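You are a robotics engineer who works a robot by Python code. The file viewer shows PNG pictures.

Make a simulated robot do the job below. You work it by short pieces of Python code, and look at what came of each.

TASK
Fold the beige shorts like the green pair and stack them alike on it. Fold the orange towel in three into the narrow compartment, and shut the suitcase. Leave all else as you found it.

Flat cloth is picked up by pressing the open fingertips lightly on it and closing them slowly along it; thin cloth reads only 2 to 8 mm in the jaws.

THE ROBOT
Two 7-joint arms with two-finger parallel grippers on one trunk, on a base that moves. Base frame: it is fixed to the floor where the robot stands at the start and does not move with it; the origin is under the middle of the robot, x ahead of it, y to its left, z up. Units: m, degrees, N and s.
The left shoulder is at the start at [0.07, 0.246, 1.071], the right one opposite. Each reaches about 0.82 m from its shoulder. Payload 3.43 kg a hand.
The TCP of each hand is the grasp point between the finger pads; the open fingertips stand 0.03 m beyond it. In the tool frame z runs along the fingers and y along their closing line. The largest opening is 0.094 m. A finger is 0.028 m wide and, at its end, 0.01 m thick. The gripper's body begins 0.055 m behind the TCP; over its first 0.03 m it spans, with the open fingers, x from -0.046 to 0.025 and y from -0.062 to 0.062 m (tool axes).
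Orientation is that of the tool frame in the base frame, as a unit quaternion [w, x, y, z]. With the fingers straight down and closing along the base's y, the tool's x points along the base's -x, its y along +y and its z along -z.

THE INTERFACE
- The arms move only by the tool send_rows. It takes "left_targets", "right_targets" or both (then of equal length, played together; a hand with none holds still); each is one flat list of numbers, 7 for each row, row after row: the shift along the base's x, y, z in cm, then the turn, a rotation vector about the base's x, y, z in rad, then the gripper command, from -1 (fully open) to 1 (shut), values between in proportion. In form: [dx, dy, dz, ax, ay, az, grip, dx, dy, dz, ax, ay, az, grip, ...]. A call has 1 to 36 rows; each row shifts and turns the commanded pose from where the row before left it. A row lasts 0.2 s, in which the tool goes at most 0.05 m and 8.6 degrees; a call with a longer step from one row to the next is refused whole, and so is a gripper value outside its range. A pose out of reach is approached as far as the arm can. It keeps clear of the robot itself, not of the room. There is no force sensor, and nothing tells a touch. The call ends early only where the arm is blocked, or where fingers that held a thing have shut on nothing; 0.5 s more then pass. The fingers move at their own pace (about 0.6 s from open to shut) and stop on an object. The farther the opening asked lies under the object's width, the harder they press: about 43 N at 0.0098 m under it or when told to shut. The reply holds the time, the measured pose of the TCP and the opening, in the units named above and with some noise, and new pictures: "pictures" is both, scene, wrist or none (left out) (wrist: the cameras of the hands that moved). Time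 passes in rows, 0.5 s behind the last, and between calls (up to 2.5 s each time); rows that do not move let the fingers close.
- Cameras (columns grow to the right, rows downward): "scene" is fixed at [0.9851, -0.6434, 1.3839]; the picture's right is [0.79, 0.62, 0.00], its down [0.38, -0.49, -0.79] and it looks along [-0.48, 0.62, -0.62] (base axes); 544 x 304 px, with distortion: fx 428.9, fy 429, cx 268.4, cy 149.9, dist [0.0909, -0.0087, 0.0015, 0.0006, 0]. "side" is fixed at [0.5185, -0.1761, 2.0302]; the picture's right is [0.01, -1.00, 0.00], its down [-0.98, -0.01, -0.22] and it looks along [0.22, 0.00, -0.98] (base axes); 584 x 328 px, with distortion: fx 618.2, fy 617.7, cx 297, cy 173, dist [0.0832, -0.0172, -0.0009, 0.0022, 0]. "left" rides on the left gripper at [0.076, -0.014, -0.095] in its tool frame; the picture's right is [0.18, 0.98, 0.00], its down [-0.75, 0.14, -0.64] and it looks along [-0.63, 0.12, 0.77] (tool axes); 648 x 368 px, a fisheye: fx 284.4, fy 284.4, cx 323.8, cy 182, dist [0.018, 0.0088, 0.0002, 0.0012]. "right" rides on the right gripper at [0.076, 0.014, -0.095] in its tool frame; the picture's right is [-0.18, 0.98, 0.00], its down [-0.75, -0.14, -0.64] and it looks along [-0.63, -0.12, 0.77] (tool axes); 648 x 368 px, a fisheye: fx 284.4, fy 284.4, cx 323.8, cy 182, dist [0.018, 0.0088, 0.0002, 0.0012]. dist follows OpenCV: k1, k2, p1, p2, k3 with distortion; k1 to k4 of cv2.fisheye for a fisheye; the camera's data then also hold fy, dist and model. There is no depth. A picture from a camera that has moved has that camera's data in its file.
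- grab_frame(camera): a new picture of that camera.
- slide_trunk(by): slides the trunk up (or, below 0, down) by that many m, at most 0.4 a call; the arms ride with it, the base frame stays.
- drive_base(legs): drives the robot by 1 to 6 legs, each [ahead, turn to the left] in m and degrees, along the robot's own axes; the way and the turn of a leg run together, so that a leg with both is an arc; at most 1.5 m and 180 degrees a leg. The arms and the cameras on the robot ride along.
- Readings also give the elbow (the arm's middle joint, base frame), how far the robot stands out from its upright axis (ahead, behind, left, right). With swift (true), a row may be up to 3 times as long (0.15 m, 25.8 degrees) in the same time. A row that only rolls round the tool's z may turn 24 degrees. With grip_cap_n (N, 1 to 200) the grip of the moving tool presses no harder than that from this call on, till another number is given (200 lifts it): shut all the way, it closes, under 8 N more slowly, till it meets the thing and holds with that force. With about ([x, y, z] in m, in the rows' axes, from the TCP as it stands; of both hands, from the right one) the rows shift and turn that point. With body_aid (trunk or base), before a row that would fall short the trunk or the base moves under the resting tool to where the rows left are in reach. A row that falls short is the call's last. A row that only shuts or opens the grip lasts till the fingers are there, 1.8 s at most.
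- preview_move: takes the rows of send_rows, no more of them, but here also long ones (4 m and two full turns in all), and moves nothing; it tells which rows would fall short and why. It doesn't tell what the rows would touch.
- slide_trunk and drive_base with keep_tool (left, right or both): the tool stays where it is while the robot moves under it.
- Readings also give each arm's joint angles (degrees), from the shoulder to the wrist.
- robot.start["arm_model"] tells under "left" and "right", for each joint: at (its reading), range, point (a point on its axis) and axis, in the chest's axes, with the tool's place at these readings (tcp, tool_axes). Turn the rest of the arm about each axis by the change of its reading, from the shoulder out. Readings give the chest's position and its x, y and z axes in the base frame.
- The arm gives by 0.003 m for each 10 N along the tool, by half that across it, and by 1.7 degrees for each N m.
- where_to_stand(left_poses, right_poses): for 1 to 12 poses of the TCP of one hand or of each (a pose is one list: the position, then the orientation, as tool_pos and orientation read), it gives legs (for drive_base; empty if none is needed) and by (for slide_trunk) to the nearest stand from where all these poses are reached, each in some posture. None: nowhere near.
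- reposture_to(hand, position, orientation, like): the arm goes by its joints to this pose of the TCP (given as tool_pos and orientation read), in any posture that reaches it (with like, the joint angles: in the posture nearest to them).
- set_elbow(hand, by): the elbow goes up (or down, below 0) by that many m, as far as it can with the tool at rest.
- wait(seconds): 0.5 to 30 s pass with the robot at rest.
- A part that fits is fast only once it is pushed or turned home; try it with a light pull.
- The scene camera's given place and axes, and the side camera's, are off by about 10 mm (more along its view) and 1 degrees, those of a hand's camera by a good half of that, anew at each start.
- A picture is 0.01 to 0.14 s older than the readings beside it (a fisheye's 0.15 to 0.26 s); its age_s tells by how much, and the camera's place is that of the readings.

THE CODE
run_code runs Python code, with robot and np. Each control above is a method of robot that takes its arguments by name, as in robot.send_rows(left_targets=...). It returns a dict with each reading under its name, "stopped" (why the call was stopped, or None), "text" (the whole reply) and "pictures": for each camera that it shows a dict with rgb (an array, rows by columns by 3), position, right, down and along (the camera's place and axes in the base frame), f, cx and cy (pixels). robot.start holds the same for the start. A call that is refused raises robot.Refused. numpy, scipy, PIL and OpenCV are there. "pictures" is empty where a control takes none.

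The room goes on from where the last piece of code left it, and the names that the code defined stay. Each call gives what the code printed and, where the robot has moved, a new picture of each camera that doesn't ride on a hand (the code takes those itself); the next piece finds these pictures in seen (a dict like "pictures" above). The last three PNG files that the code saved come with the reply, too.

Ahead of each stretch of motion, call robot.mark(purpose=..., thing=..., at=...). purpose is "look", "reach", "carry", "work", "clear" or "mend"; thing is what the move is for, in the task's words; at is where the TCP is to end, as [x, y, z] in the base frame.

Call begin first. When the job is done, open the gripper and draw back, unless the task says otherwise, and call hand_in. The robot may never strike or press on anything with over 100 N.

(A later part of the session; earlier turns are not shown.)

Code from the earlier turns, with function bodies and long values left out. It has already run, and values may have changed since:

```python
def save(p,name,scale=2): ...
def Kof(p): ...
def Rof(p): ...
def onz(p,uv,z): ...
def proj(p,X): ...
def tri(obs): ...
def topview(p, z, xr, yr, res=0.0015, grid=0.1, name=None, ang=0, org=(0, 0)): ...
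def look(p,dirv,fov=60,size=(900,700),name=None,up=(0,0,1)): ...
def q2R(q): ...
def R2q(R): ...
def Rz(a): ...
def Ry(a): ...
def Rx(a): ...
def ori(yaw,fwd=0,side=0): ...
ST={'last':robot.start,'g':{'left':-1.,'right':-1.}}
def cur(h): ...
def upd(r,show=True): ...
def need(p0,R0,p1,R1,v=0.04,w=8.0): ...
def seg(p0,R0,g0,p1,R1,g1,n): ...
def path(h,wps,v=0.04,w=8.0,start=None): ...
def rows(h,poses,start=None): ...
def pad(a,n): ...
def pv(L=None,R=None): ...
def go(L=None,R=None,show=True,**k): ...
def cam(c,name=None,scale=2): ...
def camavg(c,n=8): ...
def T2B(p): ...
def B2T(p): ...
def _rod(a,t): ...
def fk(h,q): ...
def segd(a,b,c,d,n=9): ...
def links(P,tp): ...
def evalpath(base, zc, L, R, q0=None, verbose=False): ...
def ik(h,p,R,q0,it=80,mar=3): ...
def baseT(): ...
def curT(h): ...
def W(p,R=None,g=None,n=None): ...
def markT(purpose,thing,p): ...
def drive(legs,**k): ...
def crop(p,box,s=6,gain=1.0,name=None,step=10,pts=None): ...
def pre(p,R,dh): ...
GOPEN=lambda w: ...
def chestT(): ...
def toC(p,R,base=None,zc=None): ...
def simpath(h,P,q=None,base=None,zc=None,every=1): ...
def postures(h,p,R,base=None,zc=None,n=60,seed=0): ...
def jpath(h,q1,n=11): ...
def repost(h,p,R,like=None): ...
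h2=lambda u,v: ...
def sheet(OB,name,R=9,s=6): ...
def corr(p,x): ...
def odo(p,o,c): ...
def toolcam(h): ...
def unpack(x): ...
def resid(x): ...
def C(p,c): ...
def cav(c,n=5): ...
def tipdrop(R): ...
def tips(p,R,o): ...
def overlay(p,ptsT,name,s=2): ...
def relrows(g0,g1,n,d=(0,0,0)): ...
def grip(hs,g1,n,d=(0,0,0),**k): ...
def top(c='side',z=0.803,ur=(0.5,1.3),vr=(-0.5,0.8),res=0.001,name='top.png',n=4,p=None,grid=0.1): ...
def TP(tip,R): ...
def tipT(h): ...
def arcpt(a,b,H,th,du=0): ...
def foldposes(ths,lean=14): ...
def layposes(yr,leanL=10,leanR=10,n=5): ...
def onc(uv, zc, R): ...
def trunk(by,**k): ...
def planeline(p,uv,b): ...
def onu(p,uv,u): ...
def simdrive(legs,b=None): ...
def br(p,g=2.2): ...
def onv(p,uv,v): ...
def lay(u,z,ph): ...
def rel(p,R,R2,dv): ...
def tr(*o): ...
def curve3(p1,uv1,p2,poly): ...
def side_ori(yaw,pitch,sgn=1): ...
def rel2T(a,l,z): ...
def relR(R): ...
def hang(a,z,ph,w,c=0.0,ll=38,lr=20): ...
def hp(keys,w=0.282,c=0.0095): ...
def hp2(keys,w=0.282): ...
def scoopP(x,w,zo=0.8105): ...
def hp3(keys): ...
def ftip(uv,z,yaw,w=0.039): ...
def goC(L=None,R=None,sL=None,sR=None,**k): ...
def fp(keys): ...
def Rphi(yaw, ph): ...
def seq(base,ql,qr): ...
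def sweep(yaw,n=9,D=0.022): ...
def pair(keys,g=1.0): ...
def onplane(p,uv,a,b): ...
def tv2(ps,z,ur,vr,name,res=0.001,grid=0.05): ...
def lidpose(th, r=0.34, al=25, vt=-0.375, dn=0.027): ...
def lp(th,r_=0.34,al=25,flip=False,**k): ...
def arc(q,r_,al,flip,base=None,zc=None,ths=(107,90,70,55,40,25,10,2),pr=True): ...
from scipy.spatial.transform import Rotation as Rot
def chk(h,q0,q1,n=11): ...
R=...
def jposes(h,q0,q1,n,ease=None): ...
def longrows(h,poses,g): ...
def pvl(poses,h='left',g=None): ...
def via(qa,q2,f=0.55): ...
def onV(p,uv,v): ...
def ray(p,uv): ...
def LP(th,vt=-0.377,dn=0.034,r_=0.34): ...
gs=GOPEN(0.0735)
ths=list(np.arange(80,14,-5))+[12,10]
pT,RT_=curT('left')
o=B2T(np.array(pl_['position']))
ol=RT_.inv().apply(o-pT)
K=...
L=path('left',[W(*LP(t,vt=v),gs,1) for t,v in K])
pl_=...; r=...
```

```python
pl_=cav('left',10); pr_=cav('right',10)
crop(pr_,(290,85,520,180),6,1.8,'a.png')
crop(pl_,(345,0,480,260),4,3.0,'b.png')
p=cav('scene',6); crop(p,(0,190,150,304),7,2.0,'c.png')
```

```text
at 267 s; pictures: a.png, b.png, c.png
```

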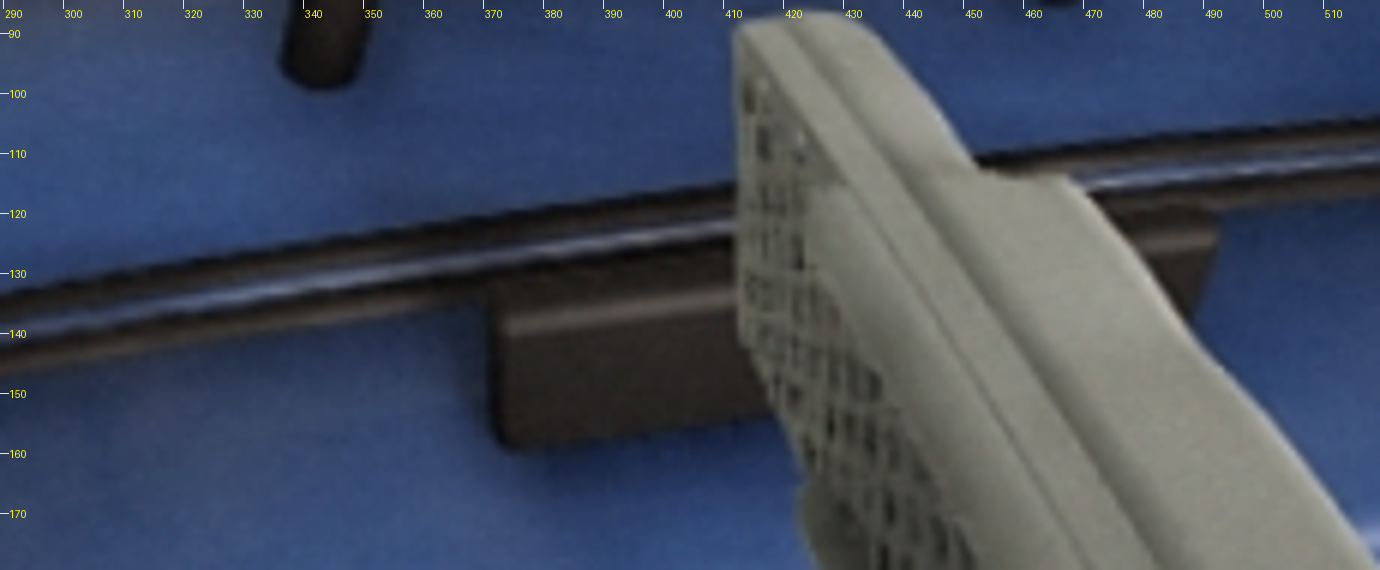

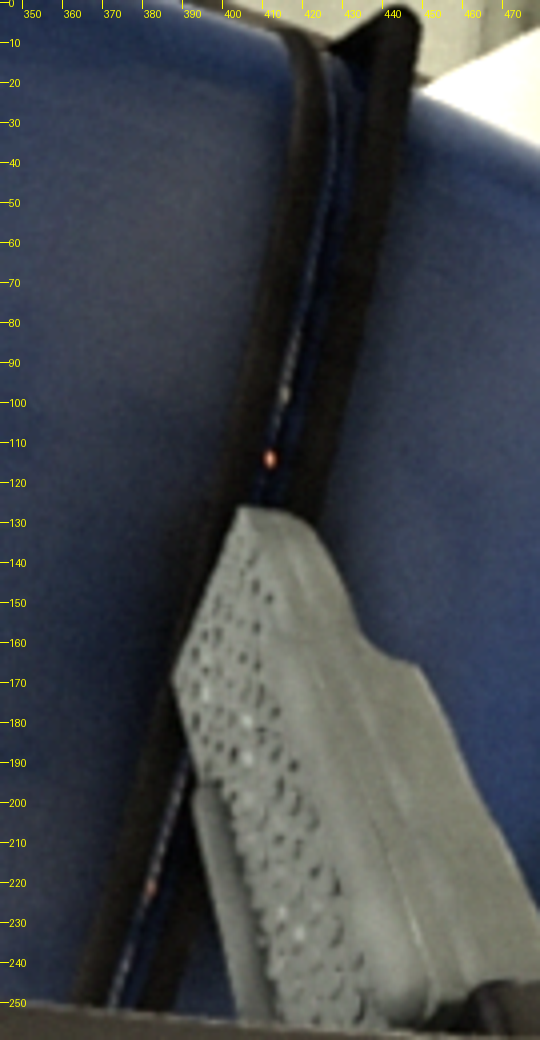

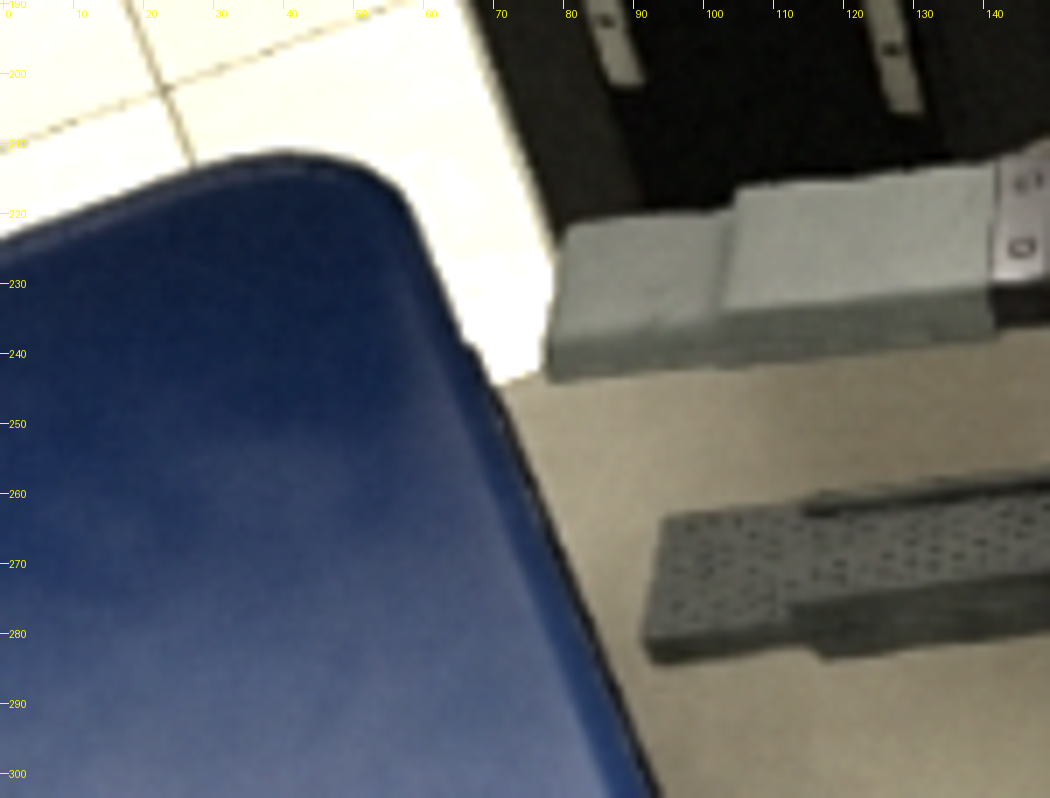

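```python
def line(pts,v,two=False):
    X=np.array([np.ravel(onv(pl_,h2(*x) if two else x,v)) for x in pts]); k=np.polyfit(X[:,0],X[:,2],1)
    print(np.round(X[:,[0,2]],4).tolist(),'slope deg',round(-np.degrees(np.arctan(k[0])),2),'z at .62',round(np.polyval(k,0.62),4),'z at 1.05',round(np.polyval(k,1.05),4))
# find the strips' centres from the picture
im=pl_['rgb'].astype(float)
for y in (30,45,60,80,100,120,215,230,245):
    x0=int(430-0.235*(y-30)) if y<150 else int(380-0.27*(y-230))
    seg=im[y-1:y+2,x0-22:x0+23].mean(0)
    print(y,x0-22,np.round(seg[:,2]).astype(int).tolist())
line([(612,40),(590,140),(568,240),(548,350),(528,470)],-0.348,True)
line([(421,40),(414,65),(406,100),(373,225),(367,245)],-0.342)
line([(439,40),(433,65),(426,100),(389,225),(383,245)],-0.342)
```

```text
30 408 [22, 21, 20, 19, 18, 16, 15, 14, 14, 14, 14, 13, 9, 7, 6, 5, 4, 4, 4, 10, 13, 8, 6, 8, 10, 10, 9, 6, 5, 7, 7, 7, 6, 5, 5, 6, 6, 7, 10, 17, 21, 24, 25, 28, 31]
45 404 [25, 25, 23, 22, 20, 20, 18, 18, 15, 14, 12, 9, 8, 8, 6, 5, 5, 4, 4, 4, 5, 8, 12, 15, 11, 10, 12, 13, 11, 8, 5, 5, 5, 5, 5, 6, 6, 5, 6, 8, 10, 12, 12, 13, 15]
60 400 [25, 24, 23, 23, 23, 21, 20, 20, 18, 18, 15, 13, 9, 9, 8, 6, 6, 5, 4, 3, 4, 5, 9, 14, 14, 9, 5, 6, 7, 7, 7, 4, 4, 4, 4, 5, 5, 5, 4, 5, 8, 12, 14, 15, 16]
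80 396 [23, 22, 21, 21, 21, 20, 19, 17, 18, 17, 16, 13, 9, 9, 7, 6, 5, 6, 5, 4, 3, 6, 10, 13, 10, 5, 4, 6, 8, 9, 7, 4, 3, 3, 4, 4, 4, 4, 5, 6, 9, 12, 14, 15, 15]
100 391 [20, 20, 19, 19, 18, 18, 17, 16, 16, 15, 13, 12, 10, 11, 9, 6, 6, 5, 5, 4, 4, 5, 7, 14, 21, 21, 8, 5, 7, 9, 7, 5, 4, 4, 4, 5, 5, 5, 4, 4, 7, 13, 15, 16, 17]
120 386 [17, 16, 16, 16, 15, 15, 14, 14, 12, 12, 13, 12, 10, 9, 8, 6, 4, 4, 4, 4, 4, 4, 6, 9, 10, 7, 5, 6, 7, 8, 7, 5, 4, 4, 4, 4, 4, 4, 5, 5, 7, 11, 12, 13, 14]
215 362 [19, 18, 17, 17, 16, 17, 14, 13, 13, 12, 10, 7, 8, 7, 6, 6, 6, 5, 4, 4, 10, 19, 20, 10, 3, 3, 4, 3, 2, 2, 2, 1, 2, 10, 26, 36, 35, 31, 29, 27, 25, 21, 17, 19, 29]
230 358 [20, 20, 19, 18, 17, 17, 16, 14, 13, 12, 11, 11, 9, 8, 8, 6, 5, 4, 4, 6, 10, 12, 10, 7, 8, 9, 8, 7, 4, 4, 4, 4, 5, 5, 5, 6, 6, 7, 6, 6, 8, 21, 36, 38, 36]
245 353 [21, 21, 21, 21, 20, 19, 19, 18, 17, 16, 15, 13, 11, 9, 8, 7, 6, 5, 5, 6, 15, 23, 22, 10, 8, 11, 12, 10, 7, 5, 5, 5, 5, 5, 5, 5, 7, 11, 13, 14, 13, 14, 14, 14, 13]
[[0.6544, 0.9707], [0.6843, 0.9702], [0.713, 0.9704], [0.7452, 0.9701], [0.784, 0.97]] slope deg 0.27 z at .62 0.9707 z at 1.05 0.9687
[[0.6494, 0.9047], [0.6655, 0.9058], [0.6866, 0.906], [0.7629, 0.9063], [0.7767, 0.9063]] slope deg -0.53 z at .62 0.905 z at 1.05 0.909
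[[0.6454, 0.8935], [0.6617, 0.8942], [0.6831, 0.8939], [0.7613, 0.8961], [0.7752, 0.896]] slope deg -1.14 z at .62 0.893 z at 1.05 0.9016
at 267 s; pictures: none, as the robot has not moved
```

```python
ST['g']['left']=gs
pl0,Rl_=curT('left'); pr0,Rr_=curT('right')
L=path('left',[W(pl0+[0.012,0.035,0.003],Rl_,GOPEN(0.085),1),W(pl0+[0.07,0.14,0.03],Rl_,-1,4)])
R=path('right',[W(pr0+[-0.06,-0.04,0.03],Rr_,-1,5)])
r=pv(L,R); print(r['text'][:300])
if 'every row' in r['text']:
    markT('clear','suitcase',pl0+[0.07,0.14,0.03])
    r=go(L,R)
    pl_=cav('left',5); save(pl_,'l.png'); pr_=cav('right',5); save(pr_,'r.png')
```

```text
Traceback (most recent call last):
  File "code141", line 3, in <module>
    L=path('left',[W(pl0+[0.012,0.035,0.003],Rl_,GOPEN(0.085),1),W(pl0+[0.07,0.14,0.03],Rl_,-1,4)])
  File "code4", line 28, in path
    out+=seg(p,R,g,p1,R1,g1,n); p,R,g=p1,R1,g1
         ~~~^^^^^^^^^^^^^^^^^^
TypeError: 'numpy.ndarray' object is not callable
at 267 s; pictures: none, as the robot has not moved
```

```python
def seg(p,R,g,p1,R1,g1,n):
    rv=(R1*R.inv()).as_rotvec()
    return [(np.array(p)+(np.array(p1)-np.array(p))*i/n, Rot.from_rotvec(rv*i/n)*R, g+(g1-g)*i/n) for i in range(1,n+1)]
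L=path('left',[W(pl0+[0.012,0.035,0.003],Rl_,GOPEN(0.085),1),W(pl0+[0.07,0.14,0.03],Rl_,-1,4)])
R=path('right',[W(pr0+[-0.06,-0.04,0.03],Rr_,-1,5)])
print(np.round([B2T(x[0]) for x in L],3),np.round([B2T(x[0]) for x in R],3),pl0,pr0)
r=pv(L,R); print(r['text'][:300])
ok=np.allclose(B2T(L[-1][0]),pl0+[0.07,0.14,0.03],atol=1e-3) and np.allclose(B2T(R[-1][0]),pr0+[-0.06,-0.04,0.03],atol=1e-3)
if ok and 'every row' in r['text']:
    markT('clear','suitcase',pl0+[0.07,0.14,0.03])
    r=go(L,R)
    pl_=cav('left',5); save(pl_,'l.png'); pr_=cav('right',5); save(pr_,'r.png')
```

```text
[[ 0.741 -0.266  0.95 ]
 [ 0.755 -0.24   0.957]
 [ 0.77  -0.214  0.964]
 [ 0.784 -0.188  0.971]
 [ 0.799 -0.161  0.977]] [[ 0.508 -0.748  1.015]
 [ 0.496 -0.756  1.021]
 [ 0.484 -0.764  1.027]
 [ 0.472 -0.772  1.033]
 [ 0.46  -0.78   1.039]] [ 0.7289 -0.3015  0.9473] [ 0.5196 -0.7397  1.0091]
rows 5 every row is in reach
every row is in reach
t 268.4 stopped None base [0.3337, -0.372, -58.5] chest z 1.2476
  left [0.7259, -0.3699, 0.9773] [-0.267, 0.239, 0.661, -0.659] open 0.0916 J [65.6, 112.6, 51.3, 114.1, 28.2, -91.1, -32.9] elb [0.772, -0.084, 1.268]
  right [0.233, -0.8748, 1.0395] [0.131, 0.146, 0.981, -0.015] open 0.0939 J [104.6, 102.2, 71.7, 133.7, -65.8, -88.7, 15.8] elb [-0.1, -0.685, 1.23]
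  err left [-0.0002  0.0005  0.    ] 0.2
  err right [ 0.     -0.0002  0.0004] 0.2
at 268 s; pictures: scene, side, l.png, r.png
```

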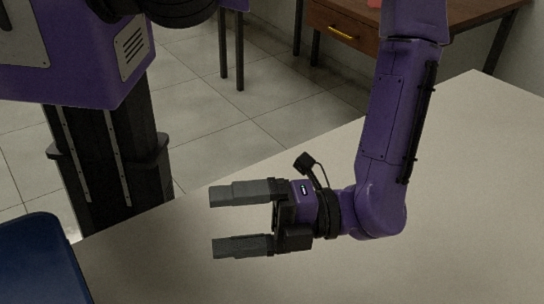

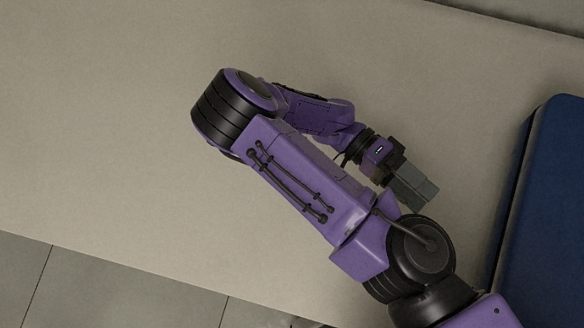

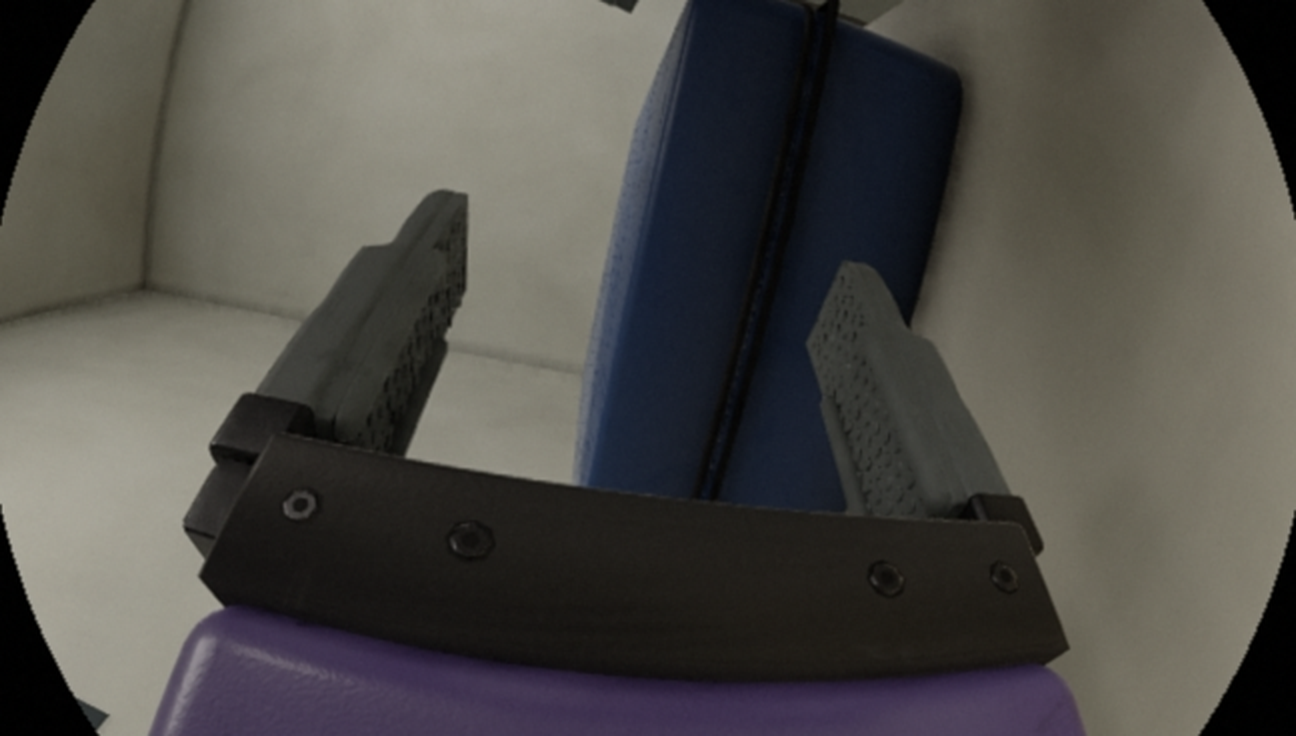

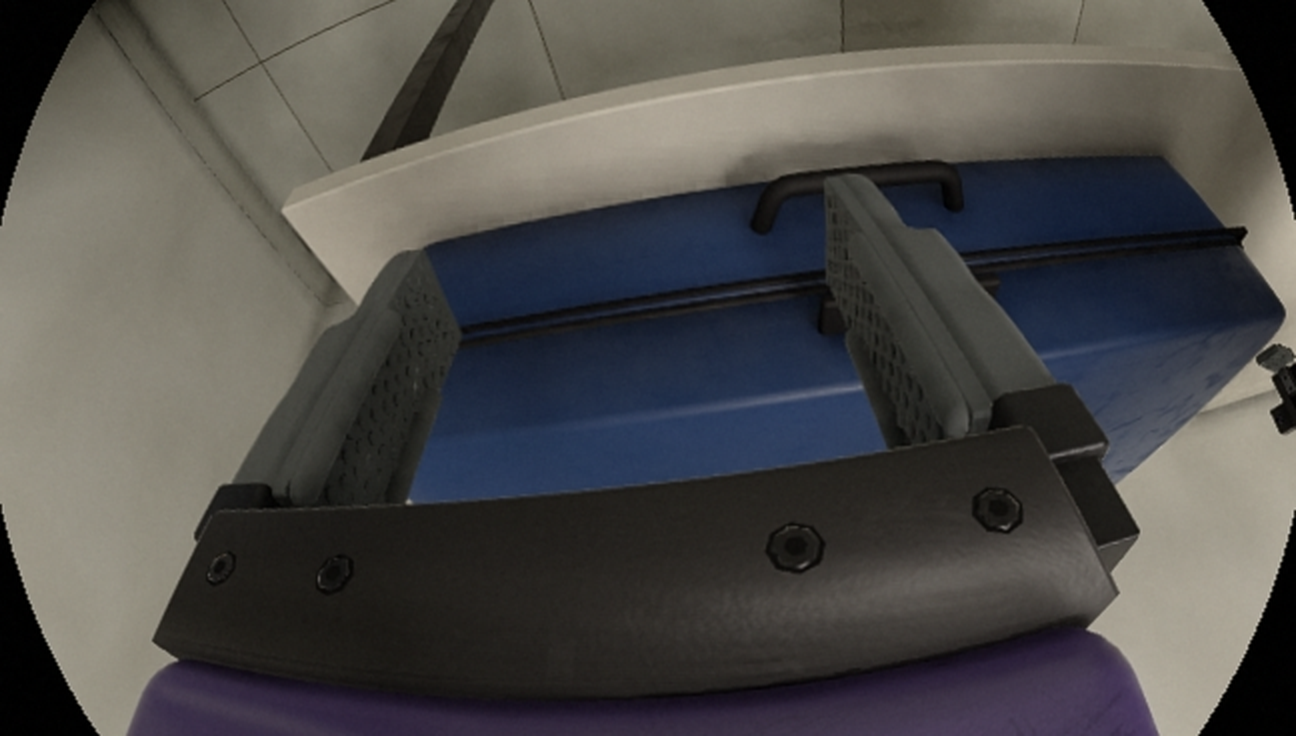

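```python
pl_=cav('left',12)
from scipy.ndimage import map_coordinates, gaussian_filter1d
img=pl_['rgb'].astype(float)[:,:,2]
out=[]
for y in range(20,245,16):
    xc=np.interp(y,[10,60,120,180,245],[409,399.5,386,371,353])
    xs=np.arange(xc-11,xc+11,0.1)
    pr=np.mean([map_coordinates(img,[np.full_like(xs,y+d),xs-0.24*d],order=3) for d in range(-5,6)],0)
    th=pr.min()+0.5*(min(pr[:15].mean(),pr[-15:].mean())-pr.min())
    dark=np.where(pr<th)[0]; a,b=xs[dark[0]],xs[dark[-1]]
    A=np.ravel(onv(pl_,(a,y),-0.343)); B=np.ravel(onv(pl_,(b,y),-0.343))
    out.append((A[0],A[2]-B[2])); print(y,round(A[0],3),round(A[2],4),round(B[2],4),round((A[2]-B[2])*1000,1))
out=np.array(out); k=np.polyfit(out[:,0],out[:,1],1); print('opening angle deg',-np.degrees(k[0]))
```

```text
20 0.653 0.907 0.8914 15.5
36 0.672 0.9075 0.8916 15.9
52 0.691 0.9083 0.8918 16.6
68 0.71 0.9077 0.8919 15.7
84 0.728 0.9073 0.8919 15.4
100 0.745 0.9071 0.892 15.0
116 0.763 0.9075 0.892 15.5
132 0.781 0.9072 0.8921 15.1
148 0.799 0.9073 0.8923 15.0
164 0.817 0.9079 0.8924 15.5
180 0.835 0.908 0.8923 15.6
196 0.854 0.9082 0.8927 15.5
212 0.873 0.9088 0.8928 16.0
228 0.893 0.9091 0.8929 16.1
244 0.914 0.9087 0.8932 15.5
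opening angle deg 0.017381760086021564
at 268 s; pictures: none, as the robot has not moved
```

Request:
hand_in()

```text
Handed in.
```

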